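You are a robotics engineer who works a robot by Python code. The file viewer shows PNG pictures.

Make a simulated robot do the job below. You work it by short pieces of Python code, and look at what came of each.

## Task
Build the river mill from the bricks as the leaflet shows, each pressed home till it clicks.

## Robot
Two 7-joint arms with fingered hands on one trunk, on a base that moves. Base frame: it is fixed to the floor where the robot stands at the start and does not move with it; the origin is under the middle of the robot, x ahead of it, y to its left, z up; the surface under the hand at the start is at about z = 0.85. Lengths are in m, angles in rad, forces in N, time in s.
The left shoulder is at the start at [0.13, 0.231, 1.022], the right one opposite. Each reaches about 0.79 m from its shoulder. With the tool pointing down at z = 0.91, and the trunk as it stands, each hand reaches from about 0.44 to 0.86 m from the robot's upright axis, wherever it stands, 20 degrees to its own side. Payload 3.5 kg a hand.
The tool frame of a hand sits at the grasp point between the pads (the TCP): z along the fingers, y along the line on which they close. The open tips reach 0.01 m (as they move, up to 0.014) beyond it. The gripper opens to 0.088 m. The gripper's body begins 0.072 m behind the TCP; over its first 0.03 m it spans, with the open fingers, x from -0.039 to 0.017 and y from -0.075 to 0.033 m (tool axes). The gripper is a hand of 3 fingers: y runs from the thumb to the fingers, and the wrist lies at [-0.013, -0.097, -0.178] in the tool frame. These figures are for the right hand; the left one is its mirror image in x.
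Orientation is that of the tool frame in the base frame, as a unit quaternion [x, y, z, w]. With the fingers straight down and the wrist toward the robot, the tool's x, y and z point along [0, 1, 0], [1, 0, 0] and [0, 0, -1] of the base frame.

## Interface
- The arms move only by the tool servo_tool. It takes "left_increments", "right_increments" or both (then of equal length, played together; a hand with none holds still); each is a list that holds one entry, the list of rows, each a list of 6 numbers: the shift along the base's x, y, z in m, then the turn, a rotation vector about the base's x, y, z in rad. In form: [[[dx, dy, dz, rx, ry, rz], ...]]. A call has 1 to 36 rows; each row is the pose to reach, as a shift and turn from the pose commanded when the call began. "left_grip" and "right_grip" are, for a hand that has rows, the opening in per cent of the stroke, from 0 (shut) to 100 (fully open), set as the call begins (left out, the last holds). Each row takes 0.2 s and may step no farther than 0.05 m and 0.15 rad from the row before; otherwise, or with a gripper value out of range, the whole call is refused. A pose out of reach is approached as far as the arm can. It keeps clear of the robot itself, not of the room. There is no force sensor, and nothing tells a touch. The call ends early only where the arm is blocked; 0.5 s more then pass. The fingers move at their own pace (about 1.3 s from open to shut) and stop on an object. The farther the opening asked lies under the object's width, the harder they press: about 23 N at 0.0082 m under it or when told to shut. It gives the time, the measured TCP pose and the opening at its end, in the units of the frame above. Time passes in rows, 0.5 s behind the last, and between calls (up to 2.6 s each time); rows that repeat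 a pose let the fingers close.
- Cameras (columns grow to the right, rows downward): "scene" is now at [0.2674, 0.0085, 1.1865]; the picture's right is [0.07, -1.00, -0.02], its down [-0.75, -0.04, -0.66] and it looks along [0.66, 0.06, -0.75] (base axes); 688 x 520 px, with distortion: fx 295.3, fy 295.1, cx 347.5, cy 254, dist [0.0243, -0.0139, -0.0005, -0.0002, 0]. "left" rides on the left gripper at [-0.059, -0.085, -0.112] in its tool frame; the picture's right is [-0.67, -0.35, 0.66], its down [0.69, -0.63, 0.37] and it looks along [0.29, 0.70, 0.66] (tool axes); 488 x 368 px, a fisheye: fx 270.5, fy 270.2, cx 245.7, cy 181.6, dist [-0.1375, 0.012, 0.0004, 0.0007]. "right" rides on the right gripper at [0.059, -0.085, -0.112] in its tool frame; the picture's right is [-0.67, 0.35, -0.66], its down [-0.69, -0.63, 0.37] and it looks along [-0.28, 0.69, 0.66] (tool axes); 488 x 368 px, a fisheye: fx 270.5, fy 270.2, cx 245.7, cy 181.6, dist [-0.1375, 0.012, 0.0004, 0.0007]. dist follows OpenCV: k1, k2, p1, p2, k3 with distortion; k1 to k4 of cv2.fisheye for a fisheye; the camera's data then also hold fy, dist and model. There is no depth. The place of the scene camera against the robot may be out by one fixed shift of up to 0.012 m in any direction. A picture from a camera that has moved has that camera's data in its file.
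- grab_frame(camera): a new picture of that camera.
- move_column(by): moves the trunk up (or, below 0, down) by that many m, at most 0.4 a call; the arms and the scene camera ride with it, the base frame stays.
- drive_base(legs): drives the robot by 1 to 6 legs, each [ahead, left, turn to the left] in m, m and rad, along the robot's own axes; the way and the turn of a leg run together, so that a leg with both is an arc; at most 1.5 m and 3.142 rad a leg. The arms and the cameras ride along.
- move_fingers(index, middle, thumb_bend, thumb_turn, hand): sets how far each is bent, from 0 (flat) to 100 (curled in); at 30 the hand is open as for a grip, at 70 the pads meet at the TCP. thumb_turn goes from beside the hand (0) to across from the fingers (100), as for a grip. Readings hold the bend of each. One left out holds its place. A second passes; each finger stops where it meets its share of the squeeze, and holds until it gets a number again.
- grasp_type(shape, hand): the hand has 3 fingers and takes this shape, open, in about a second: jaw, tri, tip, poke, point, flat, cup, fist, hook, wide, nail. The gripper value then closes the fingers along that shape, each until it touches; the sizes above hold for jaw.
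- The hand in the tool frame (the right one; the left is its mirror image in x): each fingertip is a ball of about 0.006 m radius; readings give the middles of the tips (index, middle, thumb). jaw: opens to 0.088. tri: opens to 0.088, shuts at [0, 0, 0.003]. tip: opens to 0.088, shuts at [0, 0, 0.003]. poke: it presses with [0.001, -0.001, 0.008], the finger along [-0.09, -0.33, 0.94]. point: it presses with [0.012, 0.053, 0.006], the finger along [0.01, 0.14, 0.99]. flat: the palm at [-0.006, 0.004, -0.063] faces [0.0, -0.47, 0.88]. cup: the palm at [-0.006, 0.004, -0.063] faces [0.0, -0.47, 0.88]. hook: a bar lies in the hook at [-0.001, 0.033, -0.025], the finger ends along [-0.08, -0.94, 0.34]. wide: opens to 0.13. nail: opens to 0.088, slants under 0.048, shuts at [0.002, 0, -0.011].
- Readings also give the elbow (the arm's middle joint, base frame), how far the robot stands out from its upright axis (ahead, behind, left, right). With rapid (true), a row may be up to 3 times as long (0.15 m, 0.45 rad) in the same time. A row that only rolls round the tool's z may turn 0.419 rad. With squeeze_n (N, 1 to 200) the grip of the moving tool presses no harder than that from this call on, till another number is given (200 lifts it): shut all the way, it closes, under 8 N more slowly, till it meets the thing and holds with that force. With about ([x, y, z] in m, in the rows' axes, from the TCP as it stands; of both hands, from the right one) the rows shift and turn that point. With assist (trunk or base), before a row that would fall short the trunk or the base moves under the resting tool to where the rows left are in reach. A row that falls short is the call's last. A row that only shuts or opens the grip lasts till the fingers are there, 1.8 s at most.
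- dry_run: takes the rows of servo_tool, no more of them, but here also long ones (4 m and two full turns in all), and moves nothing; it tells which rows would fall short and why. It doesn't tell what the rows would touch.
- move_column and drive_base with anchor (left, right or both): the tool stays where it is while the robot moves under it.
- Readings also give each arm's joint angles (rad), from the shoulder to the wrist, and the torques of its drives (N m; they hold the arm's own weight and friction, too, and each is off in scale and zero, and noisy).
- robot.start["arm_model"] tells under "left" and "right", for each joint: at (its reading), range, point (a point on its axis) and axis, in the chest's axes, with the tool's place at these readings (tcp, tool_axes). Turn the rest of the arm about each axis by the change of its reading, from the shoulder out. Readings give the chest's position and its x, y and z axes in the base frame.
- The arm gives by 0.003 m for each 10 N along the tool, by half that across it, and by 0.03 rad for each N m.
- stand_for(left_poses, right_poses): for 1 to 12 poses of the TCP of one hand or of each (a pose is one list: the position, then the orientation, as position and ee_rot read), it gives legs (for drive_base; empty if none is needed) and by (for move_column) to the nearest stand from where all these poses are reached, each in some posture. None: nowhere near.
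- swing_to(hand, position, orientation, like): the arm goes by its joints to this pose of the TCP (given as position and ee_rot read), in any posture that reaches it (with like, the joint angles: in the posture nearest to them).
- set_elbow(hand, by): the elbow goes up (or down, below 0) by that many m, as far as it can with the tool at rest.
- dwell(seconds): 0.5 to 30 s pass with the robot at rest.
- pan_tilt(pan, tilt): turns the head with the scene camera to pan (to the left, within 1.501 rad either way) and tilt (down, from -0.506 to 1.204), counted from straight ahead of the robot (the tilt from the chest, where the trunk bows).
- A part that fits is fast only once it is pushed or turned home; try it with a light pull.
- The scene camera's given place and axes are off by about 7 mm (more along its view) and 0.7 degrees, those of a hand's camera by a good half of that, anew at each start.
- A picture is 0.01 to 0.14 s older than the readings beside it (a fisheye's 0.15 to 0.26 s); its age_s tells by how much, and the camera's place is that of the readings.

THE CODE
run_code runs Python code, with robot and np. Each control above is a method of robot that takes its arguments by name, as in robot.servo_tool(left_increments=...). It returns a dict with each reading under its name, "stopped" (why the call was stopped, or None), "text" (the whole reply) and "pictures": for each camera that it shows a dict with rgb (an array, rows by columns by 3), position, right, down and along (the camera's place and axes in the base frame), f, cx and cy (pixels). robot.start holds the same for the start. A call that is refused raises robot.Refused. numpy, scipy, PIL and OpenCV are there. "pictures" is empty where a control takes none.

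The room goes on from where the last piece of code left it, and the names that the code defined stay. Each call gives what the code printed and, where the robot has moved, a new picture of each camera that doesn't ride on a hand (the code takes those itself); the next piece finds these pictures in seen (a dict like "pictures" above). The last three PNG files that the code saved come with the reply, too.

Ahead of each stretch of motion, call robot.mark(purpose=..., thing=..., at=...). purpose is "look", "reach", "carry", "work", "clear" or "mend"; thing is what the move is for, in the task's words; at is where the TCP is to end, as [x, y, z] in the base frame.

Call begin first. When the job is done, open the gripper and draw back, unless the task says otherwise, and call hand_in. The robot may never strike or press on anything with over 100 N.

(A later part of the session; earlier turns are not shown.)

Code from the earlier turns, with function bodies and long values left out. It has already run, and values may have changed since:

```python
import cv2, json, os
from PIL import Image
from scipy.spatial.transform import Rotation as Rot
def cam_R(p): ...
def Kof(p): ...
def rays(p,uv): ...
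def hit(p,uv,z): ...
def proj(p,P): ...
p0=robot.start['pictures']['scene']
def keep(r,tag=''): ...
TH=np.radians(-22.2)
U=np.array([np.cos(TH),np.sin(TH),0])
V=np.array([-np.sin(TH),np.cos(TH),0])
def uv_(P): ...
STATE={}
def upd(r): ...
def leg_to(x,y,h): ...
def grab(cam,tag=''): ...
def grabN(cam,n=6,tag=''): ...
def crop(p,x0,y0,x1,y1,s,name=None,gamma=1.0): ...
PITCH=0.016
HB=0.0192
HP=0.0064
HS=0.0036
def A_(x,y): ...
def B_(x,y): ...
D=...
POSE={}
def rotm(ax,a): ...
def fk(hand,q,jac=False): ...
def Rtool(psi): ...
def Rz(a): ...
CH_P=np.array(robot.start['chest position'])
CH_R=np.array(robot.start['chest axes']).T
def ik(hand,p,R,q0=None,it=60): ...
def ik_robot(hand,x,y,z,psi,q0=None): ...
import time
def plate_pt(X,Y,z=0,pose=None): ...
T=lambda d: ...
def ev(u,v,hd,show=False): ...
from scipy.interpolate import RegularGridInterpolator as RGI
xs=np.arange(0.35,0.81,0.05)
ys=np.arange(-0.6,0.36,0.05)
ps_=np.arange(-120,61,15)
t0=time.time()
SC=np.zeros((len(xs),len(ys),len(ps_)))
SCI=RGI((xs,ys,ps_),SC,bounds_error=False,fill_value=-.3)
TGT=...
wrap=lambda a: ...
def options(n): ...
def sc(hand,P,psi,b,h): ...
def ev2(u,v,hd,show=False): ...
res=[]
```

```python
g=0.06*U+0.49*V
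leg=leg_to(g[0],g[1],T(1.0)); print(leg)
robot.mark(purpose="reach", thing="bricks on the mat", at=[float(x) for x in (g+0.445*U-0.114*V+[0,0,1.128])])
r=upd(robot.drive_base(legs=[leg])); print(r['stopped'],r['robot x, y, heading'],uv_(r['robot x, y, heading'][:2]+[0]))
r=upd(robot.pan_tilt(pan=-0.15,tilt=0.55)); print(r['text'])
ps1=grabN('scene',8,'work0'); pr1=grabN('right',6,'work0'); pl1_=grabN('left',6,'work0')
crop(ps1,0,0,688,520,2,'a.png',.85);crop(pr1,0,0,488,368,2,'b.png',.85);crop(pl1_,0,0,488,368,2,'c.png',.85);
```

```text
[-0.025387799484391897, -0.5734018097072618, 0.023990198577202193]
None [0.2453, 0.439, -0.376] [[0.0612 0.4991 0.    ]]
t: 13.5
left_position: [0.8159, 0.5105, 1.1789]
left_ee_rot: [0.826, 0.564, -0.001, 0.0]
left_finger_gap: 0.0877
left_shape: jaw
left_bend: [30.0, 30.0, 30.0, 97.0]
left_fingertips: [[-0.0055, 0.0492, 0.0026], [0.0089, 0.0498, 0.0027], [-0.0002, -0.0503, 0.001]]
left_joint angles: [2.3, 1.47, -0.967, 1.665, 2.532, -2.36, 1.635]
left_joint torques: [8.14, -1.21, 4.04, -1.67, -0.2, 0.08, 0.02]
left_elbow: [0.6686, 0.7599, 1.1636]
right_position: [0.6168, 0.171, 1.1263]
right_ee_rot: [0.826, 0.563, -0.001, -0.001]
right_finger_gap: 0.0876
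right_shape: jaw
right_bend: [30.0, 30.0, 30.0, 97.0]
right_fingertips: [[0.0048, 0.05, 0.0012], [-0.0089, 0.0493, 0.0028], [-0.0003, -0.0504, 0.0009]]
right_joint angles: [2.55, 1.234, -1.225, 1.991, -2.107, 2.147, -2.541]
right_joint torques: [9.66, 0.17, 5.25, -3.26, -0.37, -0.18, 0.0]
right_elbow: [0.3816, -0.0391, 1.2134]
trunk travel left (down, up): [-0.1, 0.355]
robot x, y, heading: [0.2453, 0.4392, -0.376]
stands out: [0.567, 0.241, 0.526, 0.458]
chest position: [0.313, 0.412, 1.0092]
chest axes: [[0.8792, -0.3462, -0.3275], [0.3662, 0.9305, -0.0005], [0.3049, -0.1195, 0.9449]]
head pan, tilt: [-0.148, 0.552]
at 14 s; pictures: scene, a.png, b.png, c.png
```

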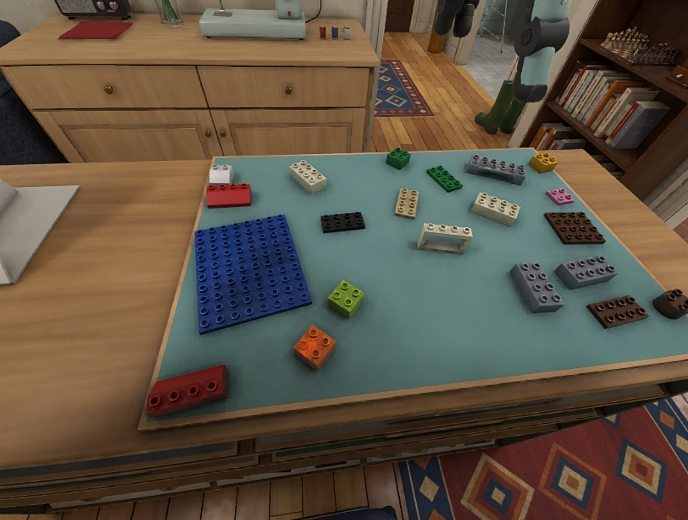

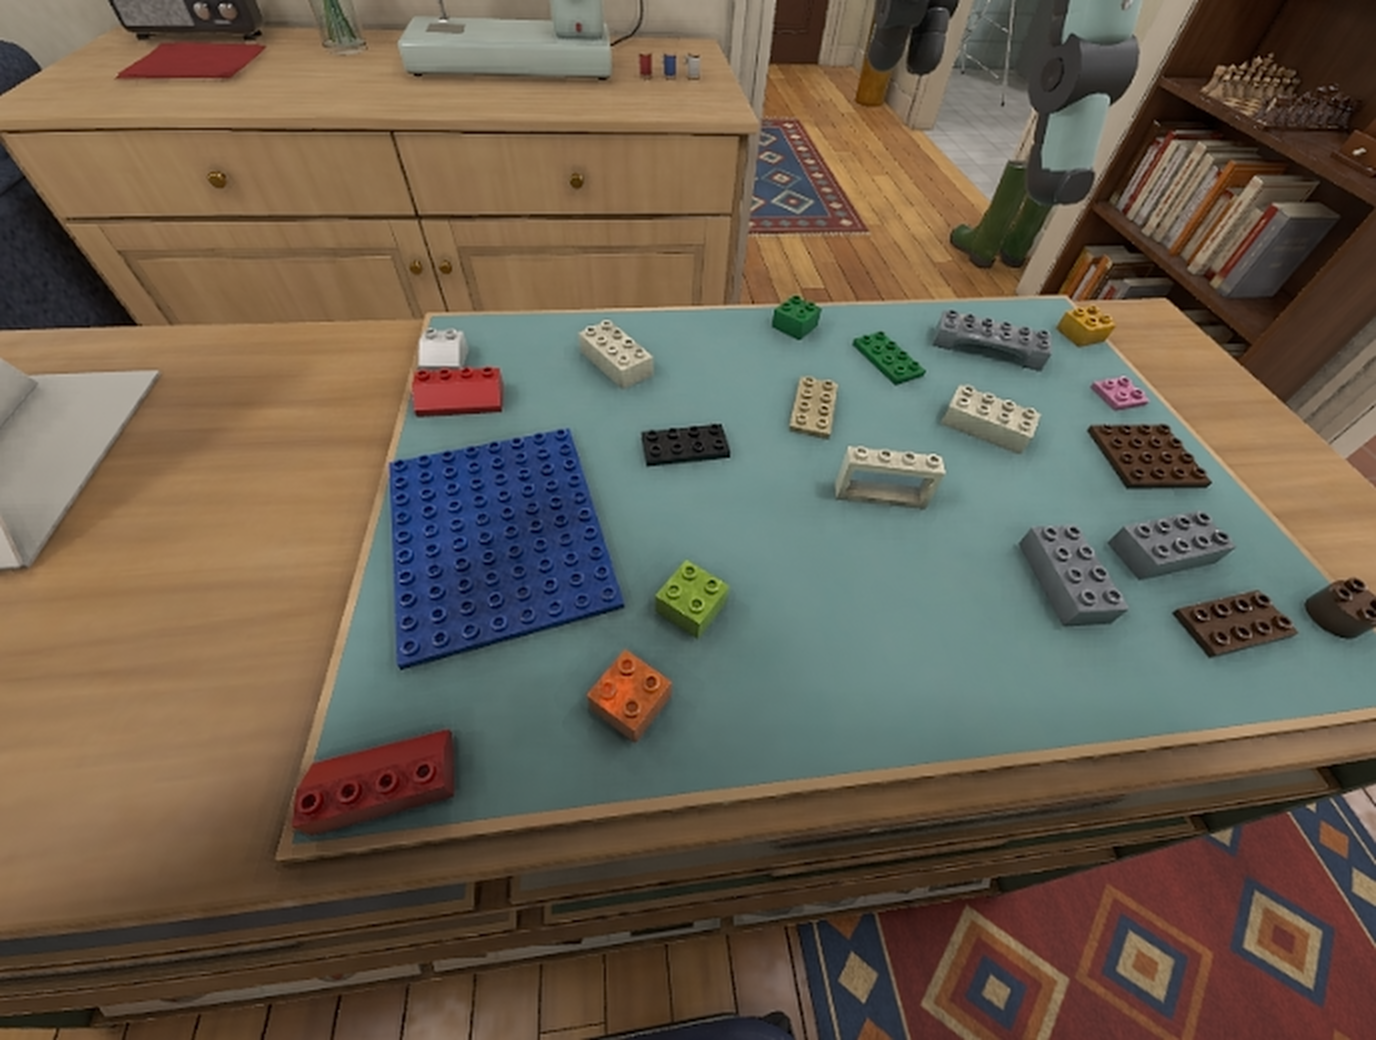

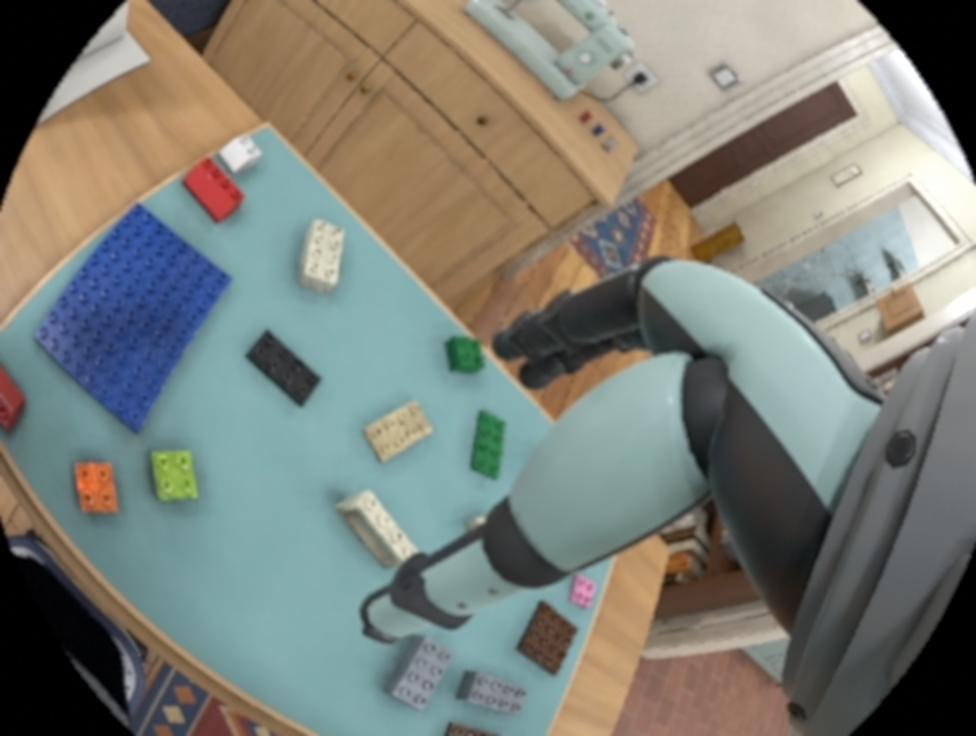

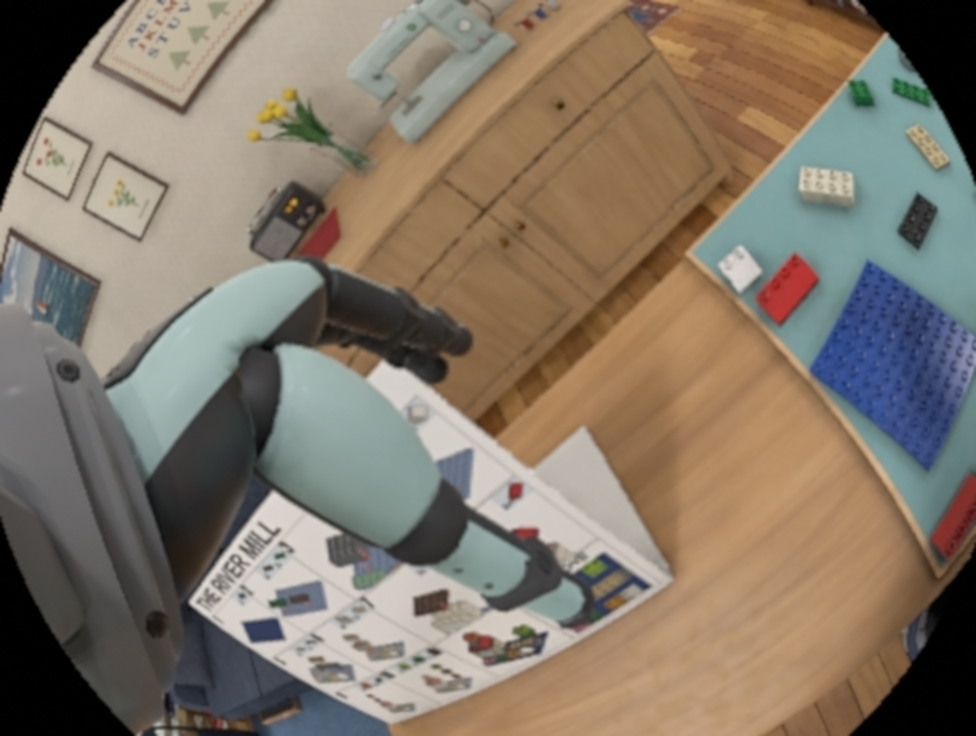

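```python
crop(ps1,135,260,375,440,6,'a.png',.7);crop(ps1,400,140,620,330,6,'b.png',.7);crop(ps1,185,150,375,270,7,'c.png',.7);
print({k:v for k,v in ps1.items() if k not in('rgb','avg')})
a=robot.grab_frame(camera='scene')['pictures']['scene']; print(np.std(a['rgb'][280:300,380:450].astype(float)-ps1['avg'][280:300,380:450]), a['position'],a['along'])
a=robot.grab_frame(camera='right')['pictures']['right']; print(np.std(a['rgb'][200:240,120:160].astype(float)-pr1['avg'][200:240,120:160]), a['position'],a['along'],pr1['position'],pr1['along'])
print(STATE['right_position'],STATE['right_ee_rot'])
```

```text
{'position': array([0.4854, 0.327 , 1.1792]), 'right': array([-0.4926, -0.8689,  0.049 ]), 'down': array([-0.6865,  0.3533, -0.6355]), 'along': array([ 0.5349, -0.3467, -0.7705]), 'f': 295.3, 'cx': 347.5, 'cy': 254.0, 'fy': 295.1, 'dist': array([ 0.0243, -0.0139, -0.0005, -0.0002,  0.    ]), 'model': 'radial', 'age_s': 0.107}
0.809197500213838 [0.4854 0.327  1.1792] [ 0.5349 -0.3467 -0.7705]
1.312028696149661 [0.5595 0.2556 1.2395] [ 0.5405 -0.5192 -0.662 ] [0.5595 0.2556 1.2395] [ 0.5405 -0.5192 -0.662 ]
[0.6168, 0.171, 1.1263] [0.826, 0.563, -0.001, -0.001]
at 14 s; pictures: a.png, b.png, c.png
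```

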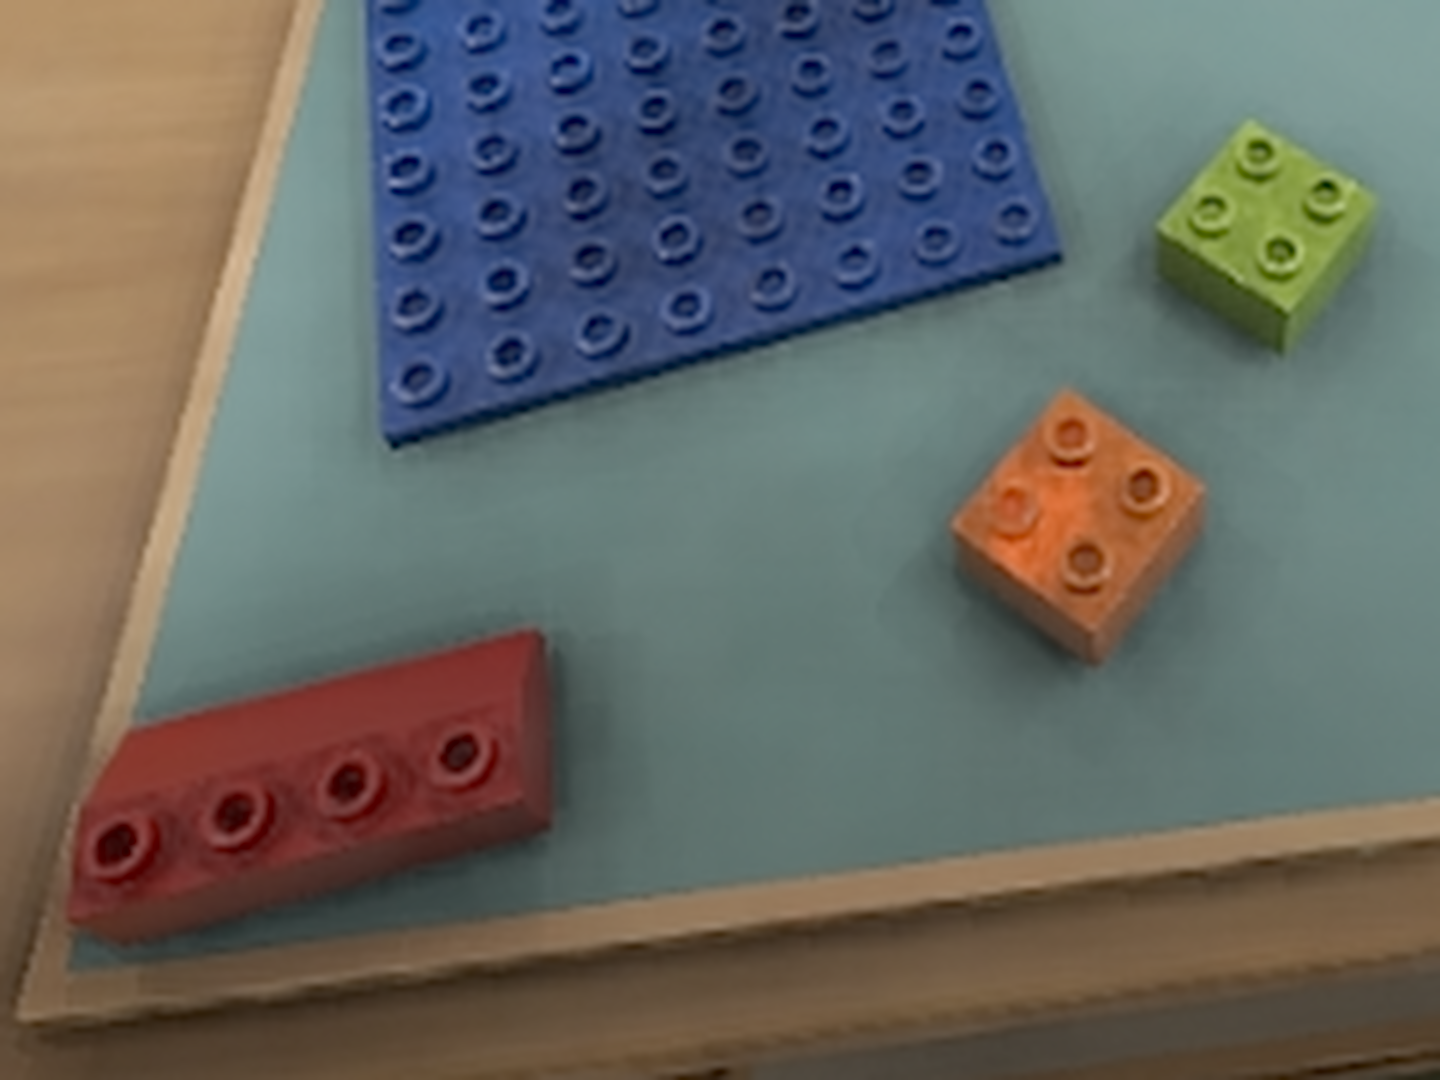

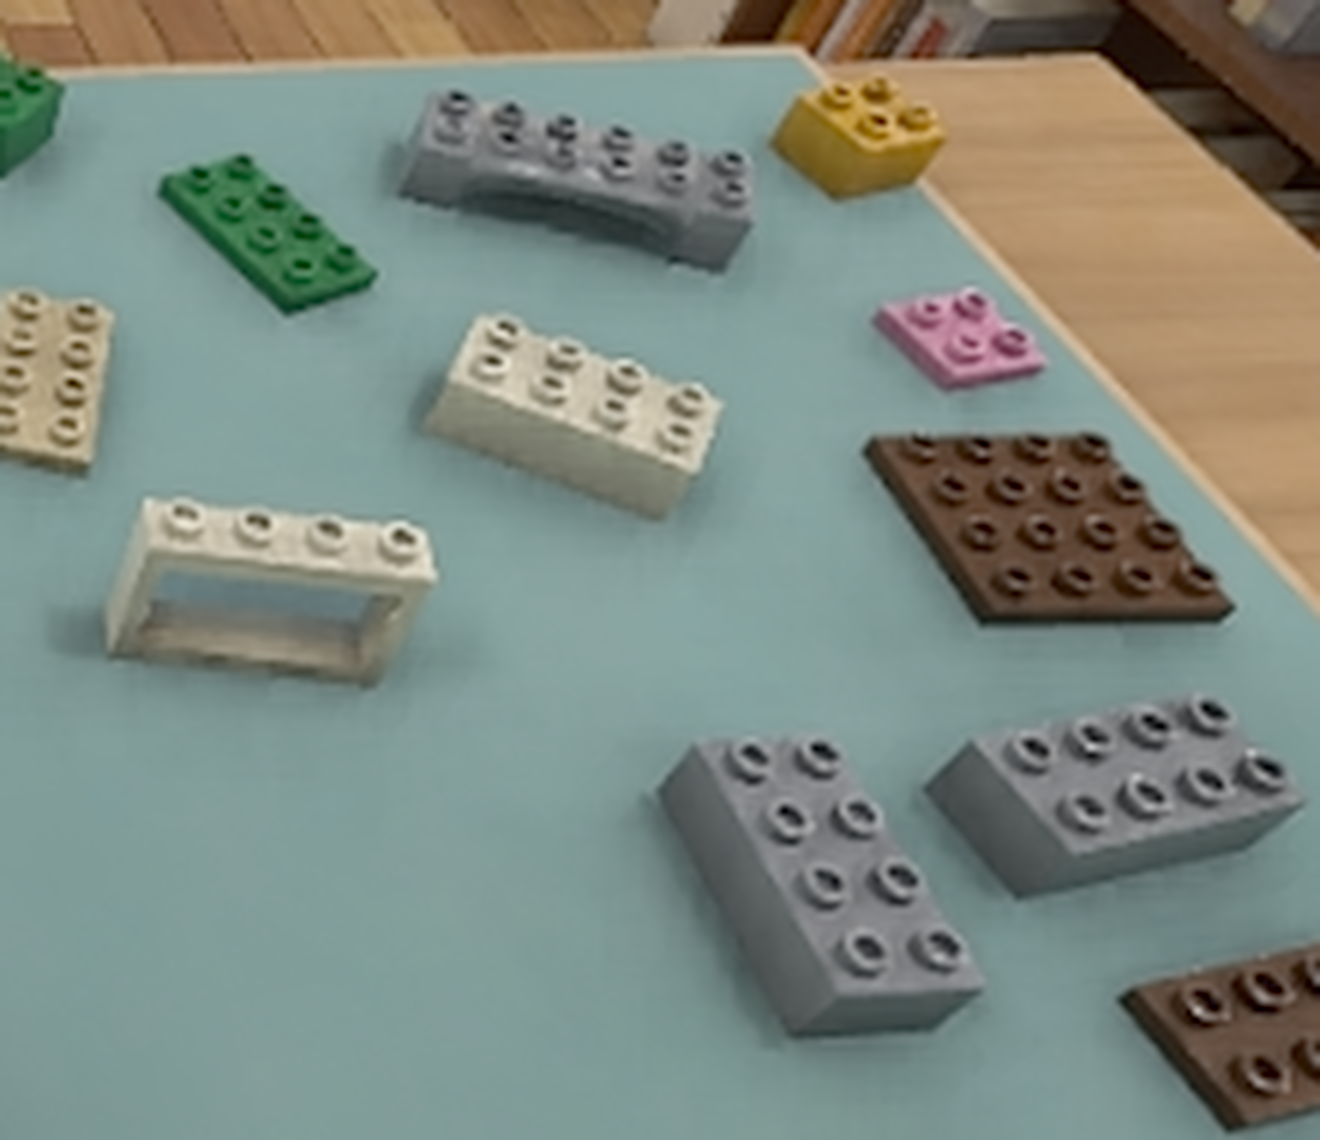

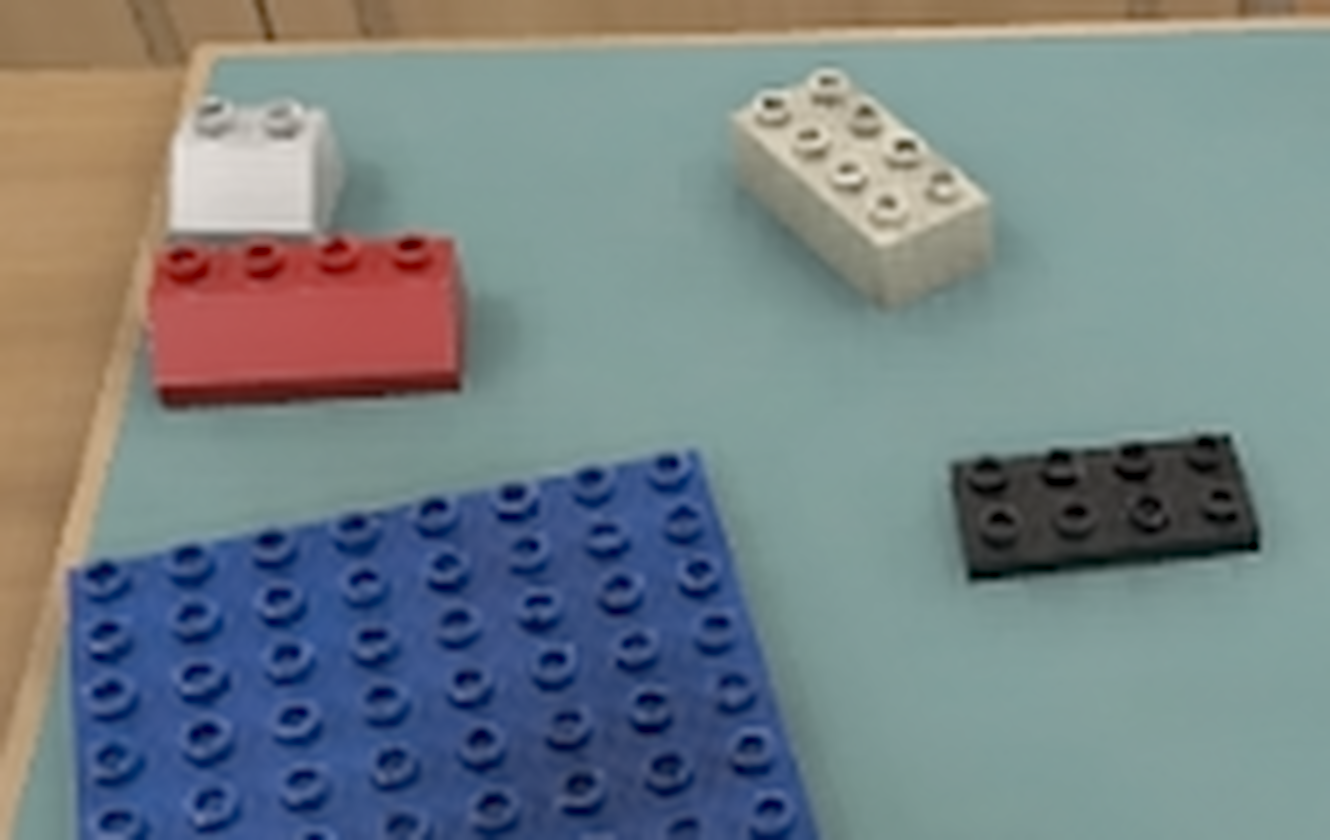

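```python
GEO=dict(P=0.016,HB=0.0192,HP=0.0064,HS=0.0036,R=0.0047,r=0.0030,gap=0.0001,lip=0.0036)
NH={'base':(0,1)}
def height(n):
    h=D[n][3]
    return GEO['HP'] if h<0.01 else GEO['HB']*round(h/0.0192)
def T4(p,R):
    M=np.eye(4); M[:3,:3]=R; M[:3,3]=p; return M
def T_of(ps): return T4(ps[:3],Rz(ps[3]))
def inv(M): return T4(-M[:3,:3].T@M[:3,3],M[:3,:3].T)
def ap(M,P): return np.asarray(P)@M[:3,:3].T+M[:3,3]
def dT(x): return T4(x[:3],Rot.from_rotvec(x[3:6]).as_matrix())
def corners(n,studs=True):
    k,nx,ny=D[n][:3]; a=nx*GEO['P']/2;b=ny*GEO['P']/2;h=height(n)+(GEO['HS'] if studs else 0)
    return np.array([[sx*a,sy*b,z] for z in(0,h) for sx,sy in((-1,-1),(1,-1),(1,1),(-1,1))])
def pcam(p,c):
    c=np.asarray(c,float).reshape(-1,3); x=c[:,0]/c[:,2]; y=c[:,1]/c[:,2]; k=p['dist']
    if p['model']=='radial':
        r2=x*x+y*y; f=1+k[0]*r2+k[1]*r2*r2+k[4]*r2**3
        xd=x*f+2*k[2]*x*y+k[3]*(r2+2*x*x); yd=y*f+k[2]*(r2+2*y*y)+2*k[3]*x*y
    else:
        rr=np.hypot(c[:,0],c[:,1])+1e-12; th=np.arctan2(rr,c[:,2]); t2=th*th; td=th*(1+t2*(k[0]+t2*(k[1]+t2*(k[2]+t2*k[3]))))
        xd=td*c[:,0]/rr; yd=td*c[:,1]/rr
    return np.c_[p['f']*xd+p['cx'],p['fy']*yd+p['cy']]
SS=3; RAYC={}
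def raygrid(p):
    key=p['model']
    if key not in RAYC:
        H,W=p['rgb'].shape[:2]; u=(np.arange(W*SS)+.5)/SS-.5; v=(np.arange(H*SS)+.5)/SS-.5; uu,vv=np.meshgrid(u,v)
        if key=='radial':
            n=cv2.undistortPointsIter(np.stack([uu,vv],-1).reshape(-1,1,2),Kof(p),np.array(p['dist']),None,None,(3,30,1e-9)).reshape(H*SS,W*SS,2)
            d=np.dstack([n,np.ones_like(uu)]); d/=np.linalg.norm(d,axis=2,keepdims=True)
        else:
            x=(uu-p['cx'])/p['f']; y=(vv-p['cy'])/p['fy']; td=np.hypot(x,y)+1e-12; k=p['dist']
            tt=np.linspace(0,1.7,4000); t2=tt*tt; th=np.interp(td,tt*(1+t2*(k[0]+t2*(k[1]+t2*(k[2]+t2*k[3])))),tt)
            d=np.dstack([np.sin(th)*x/td,np.sin(th)*y/td,np.cos(th)])
        du=np.gradient(d,axis=1); dv=np.gradient(d,axis=0)
        a=(du*du).sum(2);b=(du*dv).sum(2);c=(dv*dv).sum(2); det=(a*c-b*b)[...,None]+1e-30
        gu=(c[...,None]*du-b[...,None]*dv)/det; gv=(a[...,None]*dv-b[...,None]*du)/det
        RAYC[key]=tuple(z.astype(np.float32) for z in(d,gu,gv))
    return RAYC[key]
NF=18
def cast(n,o,d):
    # returns t, class, aux1, aux2 ; rays in the part's frame
    k,nx,ny=D[n][:3]; P=GEO['P']; a=nx*P/2-GEO['gap']; b=ny*P/2-GEO['gap']; h=height(n); o=o.astype(np.float32)
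    dx,dy,dz=[np.ascontiguousarray(d[:,i]) for i in range(3)]; N=len(dx)
    pl=[((0,0,1),h,0),((0,0,-1),0,0)]
    if k!='round': pl+=[((1,0,0),a,1),((-1,0,0),a,2),((0,1,0),b,3),((0,-1,0),b,4)]
    if k=='slope': s=(h-GEO['lip'])/b; pl.append(((0,-s,1),h,5))
    te=np.zeros(N,np.float32); tx=np.full(N,9,np.float32); cl=np.zeros(N,np.int16); a1=np.zeros(N,np.float32); a2=a1.copy()
    for nn,dd,c in pl:
        den=nn[0]*dx+nn[1]*dy+nn[2]*dz; den=np.where(np.abs(den)<1e-7,np.float32(1e-7),den); t=np.float32(dd-np.dot(nn,o))/den
        m=(den<0)&(t>te); te=np.where(m,t,te); cl[m]=c; tx=np.where(den>0,np.minimum(tx,t),tx)
    A=dx*dx+dy*dy+1e-12
    if k=='round':
        tc=-(o[0]*dx+o[1]*dy)/A; q=a*a-((o[0]+tc*dx)**2+(o[1]+tc*dy)**2); w=np.sqrt(np.maximum(q,0)/A)
        m=tc-w>te; te=np.where(m,tc-w,te); cl[m]=1; tx=np.where(q>0,np.minimum(tx,tc+w),0)
    ok=te<tx; t=np.where(ok,te,9).astype(np.float32)
    X=o[0]+te*dx;Y=o[1]+te*dy;Z=o[2]+te*dz
    side=(cl>=1)&(cl<=4); a1[side]=Z[side]/h-.5
    if k=='round': a2[side]=(X[side]*(-o[1])+Y[side]*o[0])/(a*np.hypot(o[0],o[1]))
    if k=='arch': cl[(cl>=3)&(cl<=4)&((X/0.032)**2+((Z-0.004)/0.0095)**2<1)|((cl>=3)&(cl<=4)&(np.abs(X)<0.032)&(Z<0.004))]=6
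    if k=='window': cl[(cl>=3)&(cl<=4)&(np.abs(X)<a-0.006)&(Z>0.006)&(Z<h-0.006)]=6
    def near(X,Y):
        cx=(np.clip(np.round(X/P+(nx-1)/2),0,nx-1)-(nx-1)/2)*P
        cy=(np.clip(np.round(Y/P+(ny-1)/2),1 if k=='slope' else 0,ny-1)-(ny-1)/2)*P
        return cx.astype(np.float32),cy.astype(np.float32)
    R=GEO['R'];r=GEO['r']; dzz=np.minimum(dz,-1e-4)
    t1=(h+GEO['HS']-o[2])/dzz; t0=(h-o[2])/dzz
    X1=o[0]+t1*dx;Y1=o[1]+t1*dy;X0=o[0]+t0*dx;Y0=o[1]+t0*dy
    c1=near(X1,Y1); c0=near(X0,Y0)
    top=cl==0; a1[top]=np.exp(-np.maximum(np.hypot(X0-c0[0],Y0-c0[1])[top]-R,0)/0.001)
    for ci,(cx,cy) in enumerate((c0,c1)):
        ex=X1-cx;ey=Y1-cy; tc=-(ex*dx+ey*dy)/A; m2=(ex+tc*dx)**2+(ey+tc*dy)**2
        s=tc-np.sqrt(np.maximum(R*R-m2,0)/A); m=(m2<R*R)&(s>0)&(t1+s<t0)&(t1+s<t)
        t[m]=(t1+s)[m]; cl[m]=8; a1[m]=((ex+s*dx)/R)[m]; a2[m]=((ey+s*dy)/R)[m]
    rr=ex*ex+ey*ey; m=(rr<R*R)&(t1>0); t[m]=t1[m]; cl[m]=7; a1[m]=0;a2[m]=0
    s=tc+np.sqrt(np.maximum(r*r-m2,0)/A); m=(rr<r*r)&(t1>0); wall=m&(t1+s<t0)
    cl[m]=10; cl[wall]=9; a1[wall]=((ex+s*dx)/r)[wall]; a2[wall]=((ey+s*dy)/r)[wall]
    return t,cl,a1,a2
A1=np.array([11,12,12,12,12,12,12,12,13,15,12]); A2=np.array([17,17,17,17,17,17,17,17,14,16,17])
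def bbox(p,Tc,n,mg=0):
    c=corners(n); e=np.vstack([c]+[(c[i]+c[j])/2 for i,j in((0,1),(1,2),(2,3),(3,0),(4,5),(5,6),(6,7),(7,4))]); c=ap(Tc,e)
    if p['model']=='radial' and (c[:,2].min()<0.02 or np.abs(c[:,:2]/c[:,2:]).max()>2.2): return None
    uv=pcam(p,c); H,W=p['rgb'].shape[:2]
    b=[max(0,int(uv[:,0].min()-mg-1)),max(0,int(uv[:,1].min()-mg-1)),min(W,int(uv[:,0].max()+mg+3)),min(H,int(uv[:,1].max()+mg+3))]
    return b if b[2]>b[0]+2 and b[3]>b[1]+2 else None
def render(p,parts,roi):
    # parts: list of (name, T part->camera)
    x0,y0,x1,y1=roi; d=raygrid(p)[0]; sh=((y1-y0)*SS,(x1-x0)*SS)
    Tt=np.full(sh,9,np.float32); ID=np.full(sh,-1,np.int16); CL=np.zeros(sh,np.int16); X1=np.zeros(sh,np.float32); X2=X1.copy()
    for i,(n,Tc) in enumerate(parts):
        b=bbox(p,Tc,n)
        if b is None: continue
        b=[max(b[0],x0),max(b[1],y0),min(b[2],x1),min(b[3],y1)]
        if b[2]<=b[0] or b[3]<=b[1]: continue
        dd=d[b[1]*SS:b[3]*SS,b[0]*SS:b[2]*SS]; s=dd.shape[:2]; Ti=inv(Tc)
        t,cl,a1,a2=[z.reshape(s) for z in cast(n,Ti[:3,3],dd.reshape(-1,3)@Ti[:3,:3].T.astype(np.float32))]
        sl=(slice((b[1]-y0)*SS,(b[3]-y0)*SS),slice((b[0]-x0)*SS,(b[2]-x0)*SS)); m=t<Tt[sl]
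        Tt[sl][m]=t[m]; ID[sl][m]=i; CL[sl][m]=cl[m]; X1[sl][m]=a1[m]; X2[sl][m]=a2[m]
    return Tt,ID,CL,X1,X2
def gb(a,s):
    if a.ndim==3 and a.shape[2]>4: return np.concatenate([cv2.GaussianBlur(np.ascontiguousarray(a[...,i:i+64]),(0,0),s).reshape(a.shape[0],a.shape[1],-1) for i in range(0,a.shape[2],64)],2)
    return cv2.GaussianBlur(a,(0,0),s).reshape(a.shape)
def down(a):
    H,W=a.shape[:2]; return cv2.resize(a,(W//SS,H//SS),interpolation=cv2.INTER_AREA)
def fit(p,parts,groups,roi=None,mask=None,its=8,extra=(0.6,),sig=None,hp=3.5,focus=None,ret=False):
    """parts: [(name,Tc)], groups: [dict(idx=[...],T=frame->camera, sd=6 prior sds in that frame)] ; moves the groups."""
    parts=[(n,M.copy()) for n,M in parts]; groups=[dict(g,T=g['T'].copy(),x=np.zeros(6)) for g in groups]
    sig=sig or (0.45 if p['model']=='radial' else 0.85)
    img=p.get('avg',p['rgb']).astype(np.float32); H,W=img.shape[:2]
    act=focus if focus is not None else [i for g in groups for i in g['idx']]
    if roi is None:
        bs=[b for b in(bbox(p,parts[i][1],parts[i][0],10) for i in act) if b]
        if not bs: return None
        bs=np.array(bs); roi=[bs[:,0].min(),bs[:,1].min(),bs[:,2].max(),bs[:,3].max()]
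    x0,y0,x1,y1=roi; h,w=y1-y0,x1-x0; I0=img[y0:y1,x0:x1]
    M=np.ones((h,w),np.float32) if mask is None else mask[y0:y1,x0:x1].astype(np.float32)
    if p['model']!='radial':
        uu,vv=np.meshgrid(np.arange(x0,x1),np.arange(y0,y1)); M=M*(np.hypot(uu-p['cx'],vv-p['cy'])<252)
    M=M.astype(np.float32)
    d,gu,gv=[z[y0*SS:y1*SS,x0*SS:x1*SS] for z in raygrid(p)]
    pix=(np.arange(h*SS)[:,None]//SS)*w+np.arange(w*SS)[None,:]//SS
    gid=np.full(len(parts)+1,-1)
    for k,g in enumerate(groups): gid[g['idx']]=k
    for ex in extra:
      wr=np.ones((h,w),np.float32); hs=max(hp,2.5*ex)
      Mb=gb(M,ex)[...,None]+1e-3; Mh=gb(M,hs)[...,None]+1e-3
      def band(a): a=a*M[...,None]; return gb(a,ex)/Mb-gb(a,hs)/Mh
      I=band(I0)
      for it in range(its):
        Tt,ID,CL,X1,X2=render(p,parts,roi); on=ID>=0; K=NF*len(parts)
        b0=ID[on].astype(int)*NF; c=CL[on]; px=pix[on]
        ks=np.r_[b0+c,b0+A1[c],b0+A2[c]]; ws=np.r_[np.ones(len(c)),X1[on],X2[on]]
        used=np.flatnonzero(np.bincount(ks,np.abs(ws),K)>3); mp=np.full(K,len(used)); mp[used]=np.arange(len(used)); Ku=len(used)+1
        if len(used)==0: return None
        F=np.bincount(np.tile(px,3)*Ku+mp[ks],ws,h*w*Ku).reshape(h,w,Ku)[...,:-1].astype(np.float32)/SS**2
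        cov=down(on.astype(np.float32)); F=np.dstack([F,gb(cov,3)*(1-cov)]); Fb=band(gb(F,sig))
        reg=cv2.dilate(down(np.isin(ID,act).astype(np.float32)),np.ones((int(5+3*ex),)*2,np.uint8))>0
        sel=reg&(M>.5)
        if sel.sum()<30: return None
        Fs=Fb[sel].astype(np.float64); Is=I[sel].astype(np.float64); ww=wr[sel].astype(np.float64)
        for _ in range(2):
            FW=Fs*ww[:,None]; G=FW.T@Fs+2e-3*np.eye(Fs.shape[1]); Cc=np.linalg.solve(G,FW.T@Is); res=Is-Fs@Cc
            e=np.zeros((h,w),np.float32); e[sel]=(res**2).mean(1); e=gb(e,1.0); s2=max(np.median(e[sel]),0.5)
            wr=1/(1+e/(3*s2))**1.5; ww=wr[sel].astype(np.float64)
        col=np.zeros((K,3),np.float32); col[used]=Cc[:-1]
        C=np.zeros(ID.shape+(3,),np.float32); C[on]=col[b0+c]+col[b0+A1[c]]*X1[on][:,None]+col[b0+A2[c]]*X2[on][:,None]
        C[~on]=(cv2.resize(gb(cov,3),None,fx=SS,fy=SS)[~on][:,None]*Cc[-1])
        if not groups: break
        Jn=np.zeros((len(groups),6,3,h*w))
        for axis,gg in((1,gu),(0,gv)):
            s0=(slice(None),slice(0,-1)) if axis else (slice(0,-1),slice(None)); s1=(slice(None),slice(1,None)) if axis else (slice(1,None),slice(None))
            dC=C[s1]-C[s0]; nr=Tt[s1]<Tt[s0]; idn=np.where(nr,ID[s1],ID[s0]); tn=np.minimum(Tt[s1],Tt[s0]); gi=gid[idn]; nz=np.abs(dC).sum(2)>1e-3
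            for k,g in enumerate(groups):
                m=(gi==k)&nz
                if not m.any(): continue
                Rg=g['T'][:3,:3]; Pl=(d[s0][m]*tn[m][:,None]-g['T'][:3,3])@Rg; gl=(gg[s0][m]/tn[m][:,None])@Rg
                mv=np.c_[gl,np.cross(Pl,gl)]; dc=dC[m]; pa=pix[s0][m]; pb=pix[s1][m]
                for j in range(6):
                    if g['sd'][j]>0:
                        for ch in range(3): wv=-dc[:,ch]*mv[:,j]*(.5/SS**2); Jn[k,j,ch]+=np.bincount(pa,wv,h*w)+np.bincount(pb,wv,h*w)
        Jb=band(gb(Jn.reshape(-1,h,w).transpose(1,2,0).astype(np.float32).copy(),sig))[sel].astype(np.float64)
        FW=Fs*ww[:,None]; G=FW.T@Fs+2e-3*np.eye(Fs.shape[1]); Jb=Jb-Fs@np.linalg.solve(G,FW.T@Jb)
        J=Jb.reshape(len(Jb),-1,3); corr=12*s2*max(1,(ex/0.6)**2)
        Hh=np.einsum('nic,njc->ij',J*ww[:,None,None],J,optimize=True)/corr; gr=np.einsum('nic,nc->i',J,res*ww[:,None])/corr
        sd=np.concatenate([g['sd'] for g in groups]); pw=1/np.maximum(sd,1e-9)**2; xx=np.concatenate([g['x'] for g in groups])
        dx=np.linalg.solve(Hh+np.diag(pw),gr-pw*xx)
        if it<its-2: dx*=1.3
        for k,g in enumerate(groups):
            x=dx[6*k:6*k+6]; Tn=g['T']@dT(x); Mv=Tn@inv(g['T']); g['T']=Tn; g['x']=g['x']+x
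            for i in g['idx']: parts[i]=(parts[i][0],Mv@parts[i][1])
        if np.abs(dx.reshape(-1,6)*[1,1,1,.03,.03,.03]).max()<2.5e-5*(ex/.6)**2: break
    out=dict(parts=parts,groups=groups,roi=roi,s=np.sqrt(s2),cost=float(np.log(1+e[sel]/(3*s2)).mean()),rms=float(np.sqrt((res**2).mean())),expl=1-(res**2*ww[:,None]).sum()/(Is**2*ww[:,None]).sum(),n=int(sel.sum()))
    if groups: out['H']=Hh; out['sd']=np.sqrt(np.diag(np.linalg.inv(Hh+np.diag(pw)))).reshape(-1,6)
    if ret:
        Mi=np.zeros((h,w,3),np.float32); Mi[sel]=Fs@Cc; out['vis']=(I*sel[...,None],Mi,wr*sel)
    return out
def overlay(p,parts,roi,s=6,name=None,gamma=.75,col=(255,255,0)):
    x0,y0,x1,y1=[int(v) for v in roi]; im=crop(p,x0,y0,x1,y1,s,None,gamma); Tt,ID,CL,_,_=render(p,parts,(x0,y0,x1,y1))
    L=np.where(ID<0,-1,ID.astype(int)*20+np.where(CL>=7,np.where(CL==8,0,7),CL)).astype(np.float32)
    L=cv2.resize(L,(im.shape[1],im.shape[0]),interpolation=cv2.INTER_NEAREST); e=np.zeros(L.shape,bool)
    e[:,1:]|=L[:,1:]!=L[:,:-1]; e[1:]|=L[1:]!=L[:-1]; im[e]=(0.35*im[e]+0.65*np.array(col)).astype(np.uint8)
    if name: Image.fromarray(im).save(name)
    return im
CAL={c:np.zeros(6) for c in('scene','left','right')}
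def Tnom(p):
    u,_,vt=np.linalg.svd(cam_R(p)); return T4(p['position'],u@vt)
def Tcam(p,cam): return Tnom(p)@dT(CAL[cam])
def world_parts(p,cam,names=None):
    Ti=inv(Tcam(p,cam)); return [(n,Ti@T_of(POSE[n])) for n in (names or POSE)]
for n in POSE: POSE[n][2]=0.853
t0=time.time(); overlay(ps1,world_parts(ps1,'scene'),(130,130,688,430),2.5,'a.png'); print(time.time()-t0)
```

```text
3.4157140254974365
at 14 s; pictures: a.png
```

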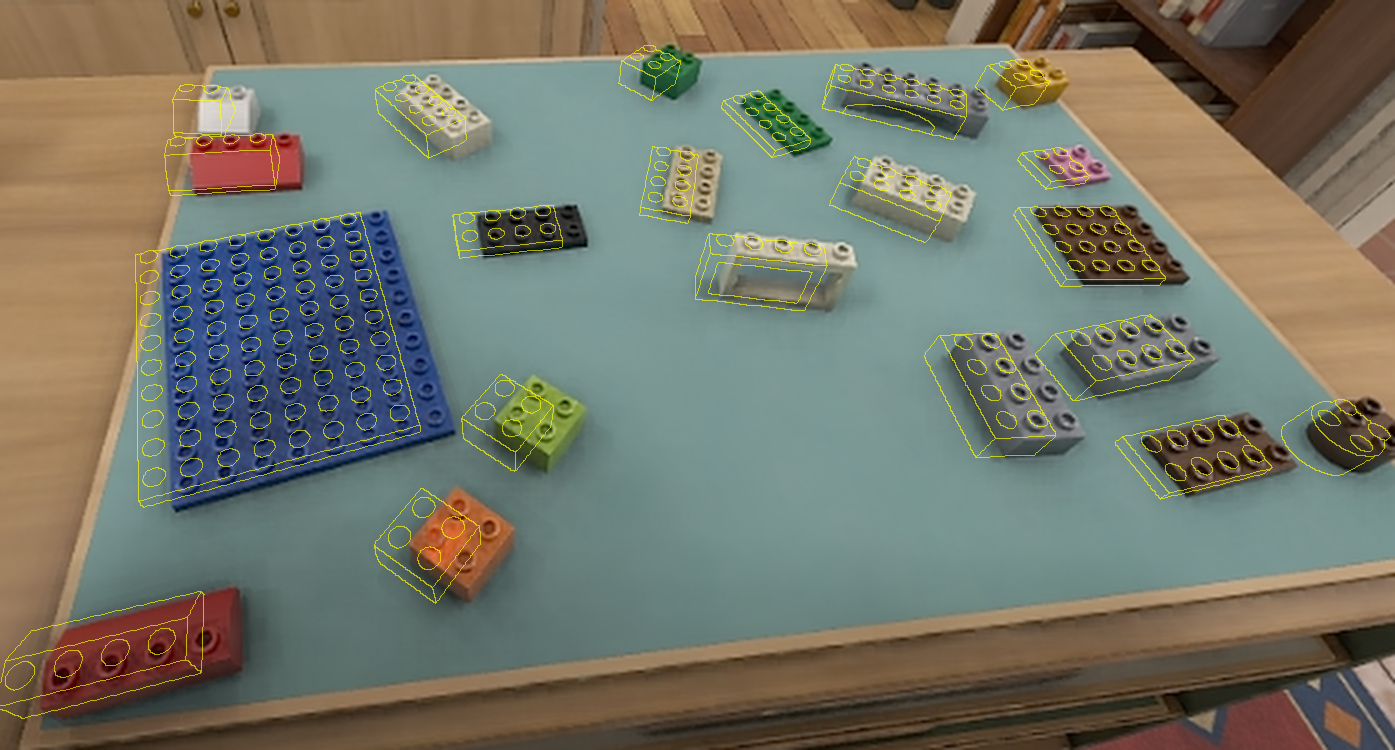

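```python
ZM=0.863
for n,(k,nx,ny,h,pk) in D.items():
    L=np.array([complex((i-(nx-1)/2)*PITCH,(j-(ny-1)/2)*PITCH) for i,j,_ in pk])
    W=hit(p0,[q for _,_,q in pk],ZM+h+HS); W=W[:,0]+1j*W[:,1]
    a=np.sum((W-W.mean())*np.conj(L-L.mean()))/np.sum(abs(L-L.mean())**2); t=W.mean()-a/abs(a)*L.mean()
    POSE[n]=np.array([t.real,t.imag,ZM,np.angle(a)])
SD4=[.01,.01,.004,.01,.01,.15]
def fit_one(p,cam,n,Tc=None,extra=(2.0,1.1,0.6),mask=None,sd=SD4,**kw):
    Tc=inv(Tcam(p,cam))@T_of(POSE[n]) if Tc is None else Tc
    return fit(p,[(n,Tc)],[dict(idx=[0],T=Tc,sd=sd)],extra=extra,mask=mask,**kw)
t0=time.time(); F1={}
for n in POSE:
    f=fit_one(ps1,'scene',n,sd=[.01,.01,.001,.003,.003,.15]); F1[n]=f
    print(n,(f['groups'][0]['x']*[1e3,1e3,1e3,57.3,57.3,57.3]).round(2),f"expl {f['expl']:.2f} s {f['s']:.1f}")
print(time.time()-t0)
overlay(ps1,[F1[n]['parts'][0] for n in POSE],(130,130,688,430),2.5,'a.png');
```

```text
base [-1.24  3.55 -2.22  0.1   0.34  0.02] expl 0.88 s 3.5
black [ 3.99  3.17 -2.85 -0.21 -0.03  0.39] expl 0.97 s 3.2
creamA [-3.68 -2.88  0.14 -0.04 -0.06 -0.55] expl 0.86 s 5.2
redF [ 3.07  4.49 -2.22 -0.09  0.   -0.31] expl 0.86 s 5.8
white [ 4.14  3.62 -0.52 -0.04  0.02  2.07] expl 0.87 s 8.1
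redN [-2.05 -1.23 -1.65 -0.63  0.1   1.04] expl 0.82 s 3.1
orange [ 2.63 -0.99 -1.28 -0.03  0.07 -1.65] expl 0.83 s 4.7
lime [ 2.35 -2.48 -0.18  0.03 -0.01 -0.54] expl 0.88 s 4.4
green22 [ 5.32 -1.53 -1.01  0.03  0.03  2.55] expl 0.91 s 4.6
greenP [ 2.24 -5.73 -1.52  0.09 -0.03  0.2 ] expl 0.97 s 3.5
tan [ 1.92 -3.16 -0.    0.03 -0.09 -1.77] expl 0.93 s 4.9
window [ 2.71  2.58 -1.03  0.    0.11 -0.12] expl 0.85 s 5.5
creamB [ 1.86  3.18 -0.41  0.11  0.06  0.49] expl 0.90 s 4.9
arch [ 3.14  5.68 -1.09  0.04  0.06  0.43] expl 0.80 s 7.0
yellow [ 5.58  1.23 -0.35  0.02 -0.01  0.77] expl 0.87 s 5.5
pink [ 3.83  0.32  0.06  0.05 -0.03  0.88] expl 0.92 s 5.4
brown44 [ 6.22  3.95 -2.44 -0.05  0.06 -0.06] expl 0.95 s 4.1
greyA [ 1.81 -2.96 -0.73  0.06 -0.3   0.61] expl 0.90 s 4.5
greyB [ 4.07  1.57 -1.03  0.15 -0.01  0.12] expl 0.93 s 3.9
brownP [ 6.24  2.01 -3.05  0.1  -0.08  0.38] expl 0.93 s 3.8
round [ 6.79  0.28 -2.63  0.04 -0.05 -0.82] expl 0.89 s 4.7
7.9716715812683105
at 14 s; pictures: a.png
```

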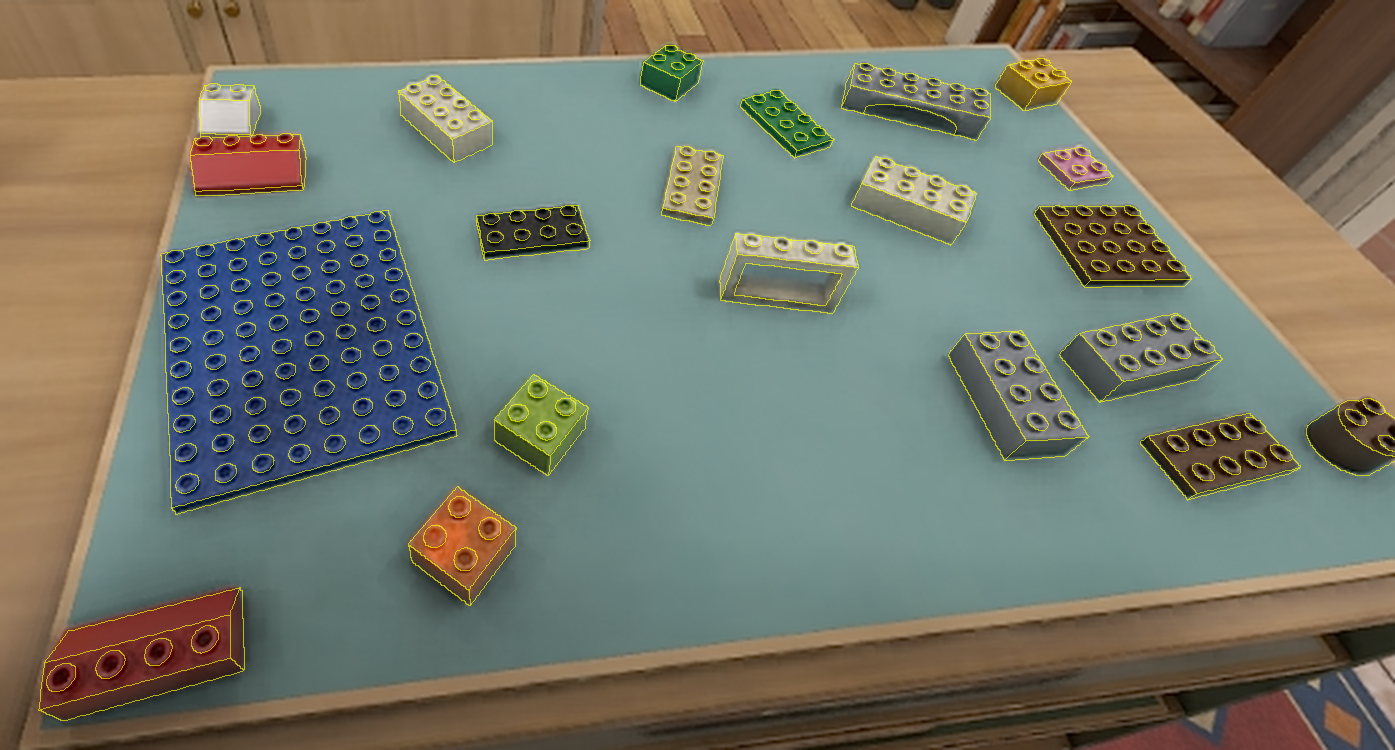

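```python
def score(names,p=ps1,F=None,**kw):
    F=F or F1; s=0
    for n in names:
        Tc=F[n]['parts'][0][1]
        f=fit(p,[(n,Tc)],[dict(idx=[0],T=Tc,sd=[.01,.01,.003,.003,.003,.1])],its=4,roi=F[n]['roi'],**kw); s+=np.log(f['rms'])
    return s/len(names)
def scan(key,vals,names,**kw):
    out=[]
    for v in vals: GEO[key]=v; out.append(score(names,**kw))
    GEO[key]=vals[int(np.argmin(out))]; print(key,np.array(vals)*1e3,np.round(out,3))
plates=['black','greenP','tan','pink','brown44','brownP']; bricks=['lime','greyA','greyB','creamA','creamB','yellow']
print('sig',[round(score(plates+bricks,sig=s),3) for s in(0.2,0.35,0.5,0.65)])
scan('HP',[.0048,.0056,.0064,.0072,.008,.0096],plates)
scan('HB',[.0176,.0184,.0192,.020,.0208],bricks)
scan('HS',[.0028,.0034,.004,.0046,.0052],plates+bricks)
scan('R',[.0042,.0045,.0048,.0051],plates+bricks)
scan('r',[.0024,.0027,.003,.0033],plates+bricks)
scan('gap',[-.0002,.0001,.0004],plates+bricks)
scan('lip',[.002,.003,.004,.005,.006],['redF','redN','white'])
scan('HP',[.0048,.0056,.0064,.0072,.008],plates)
print(GEO)
```

```text
sig [np.float64(1.736), np.float64(1.735), np.float64(1.743), np.float64(1.781)]
HP [4.8 5.6 6.4 7.2 8.  9.6] [1.719 1.641 1.619 1.658 1.787 2.284]
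HB [17.6 18.4 19.2 20.  20.8] [1.902 1.87  1.849 1.843 1.843]
HS [2.8 3.4 4.  4.6 5.2] [1.783 1.738 1.731 1.766 1.863]
R [4.2 4.5 4.8 5.1] [1.781 1.748 1.727 1.747]
r [2.4 2.7 3.  3.3] [1.78  1.754 1.727 1.718]
gap [-0.2  0.1  0.4] [1.727 1.718 1.729]
lip [2. 3. 4. 5. 6.] [2.214 2.18  2.145 2.099 2.032]
HP [4.8 5.6 6.4 7.2 8. ] [1.678 1.603 1.588 1.656 1.804]
{'P': 0.016, 'HB': 0.0208, 'HP': 0.0064, 'HS': 0.004, 'R': 0.0048, 'r': 0.0033, 'gap': 0.0001, 'lip': 0.006}
at 14 s; pictures: none, as the robot has not moved
```

```python
GEO.update(HB=0.0192,HS=0.0037,r=0.0032)
scan('lip',[.005,.0064,.008,.0096],['redF','redN','white'])
def load_hand(fn,pos,right,down_,along):
    im=np.array(Image.open(fn).resize((488,368),Image.LANCZOS)); q={k:v for k,v in pr1.items() if k not in('rgb','avg')}
    q.update(rgb=im,position=np.array(pos),right=np.array(right),down=np.array(down_),along=np.array(along)); return q
pL0=load_hand('left.png',[0.4177,0.2183,1.2964],[-0.3486,-0.6696,-0.6559],[-0.6297,0.6856,-0.3652],[0.6943,0.2857,-0.6605])
pR0=load_hand('right.png',[0.3581,-0.0553,1.2411],[0.3497,-0.6693,0.6556],[-0.6302,-0.6858,-0.364],[0.6933,-0.2858,-0.6616])
for n in POSE:
    M=Tcam(ps1,'scene')@F1[n]['parts'][0][1]; POSE[n]=np.r_[M[:3,3],np.arctan2(M[1,0],M[0,0])]
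overlay(pr1,world_parts(pr1,'right'),(0,40,330,368),4,'a.png');overlay(pR0,world_parts(pR0,'right'),(0,0,300,320),4,'b.png');overlay(pL0,world_parts(pL0,'left'),(230,20,488,300),4,'c.png');
```

```text
lip [5.  6.4 8.  9.6] [1.975 1.968 2.058 2.189]
at 14 s; pictures: a.png, b.png, c.png
```

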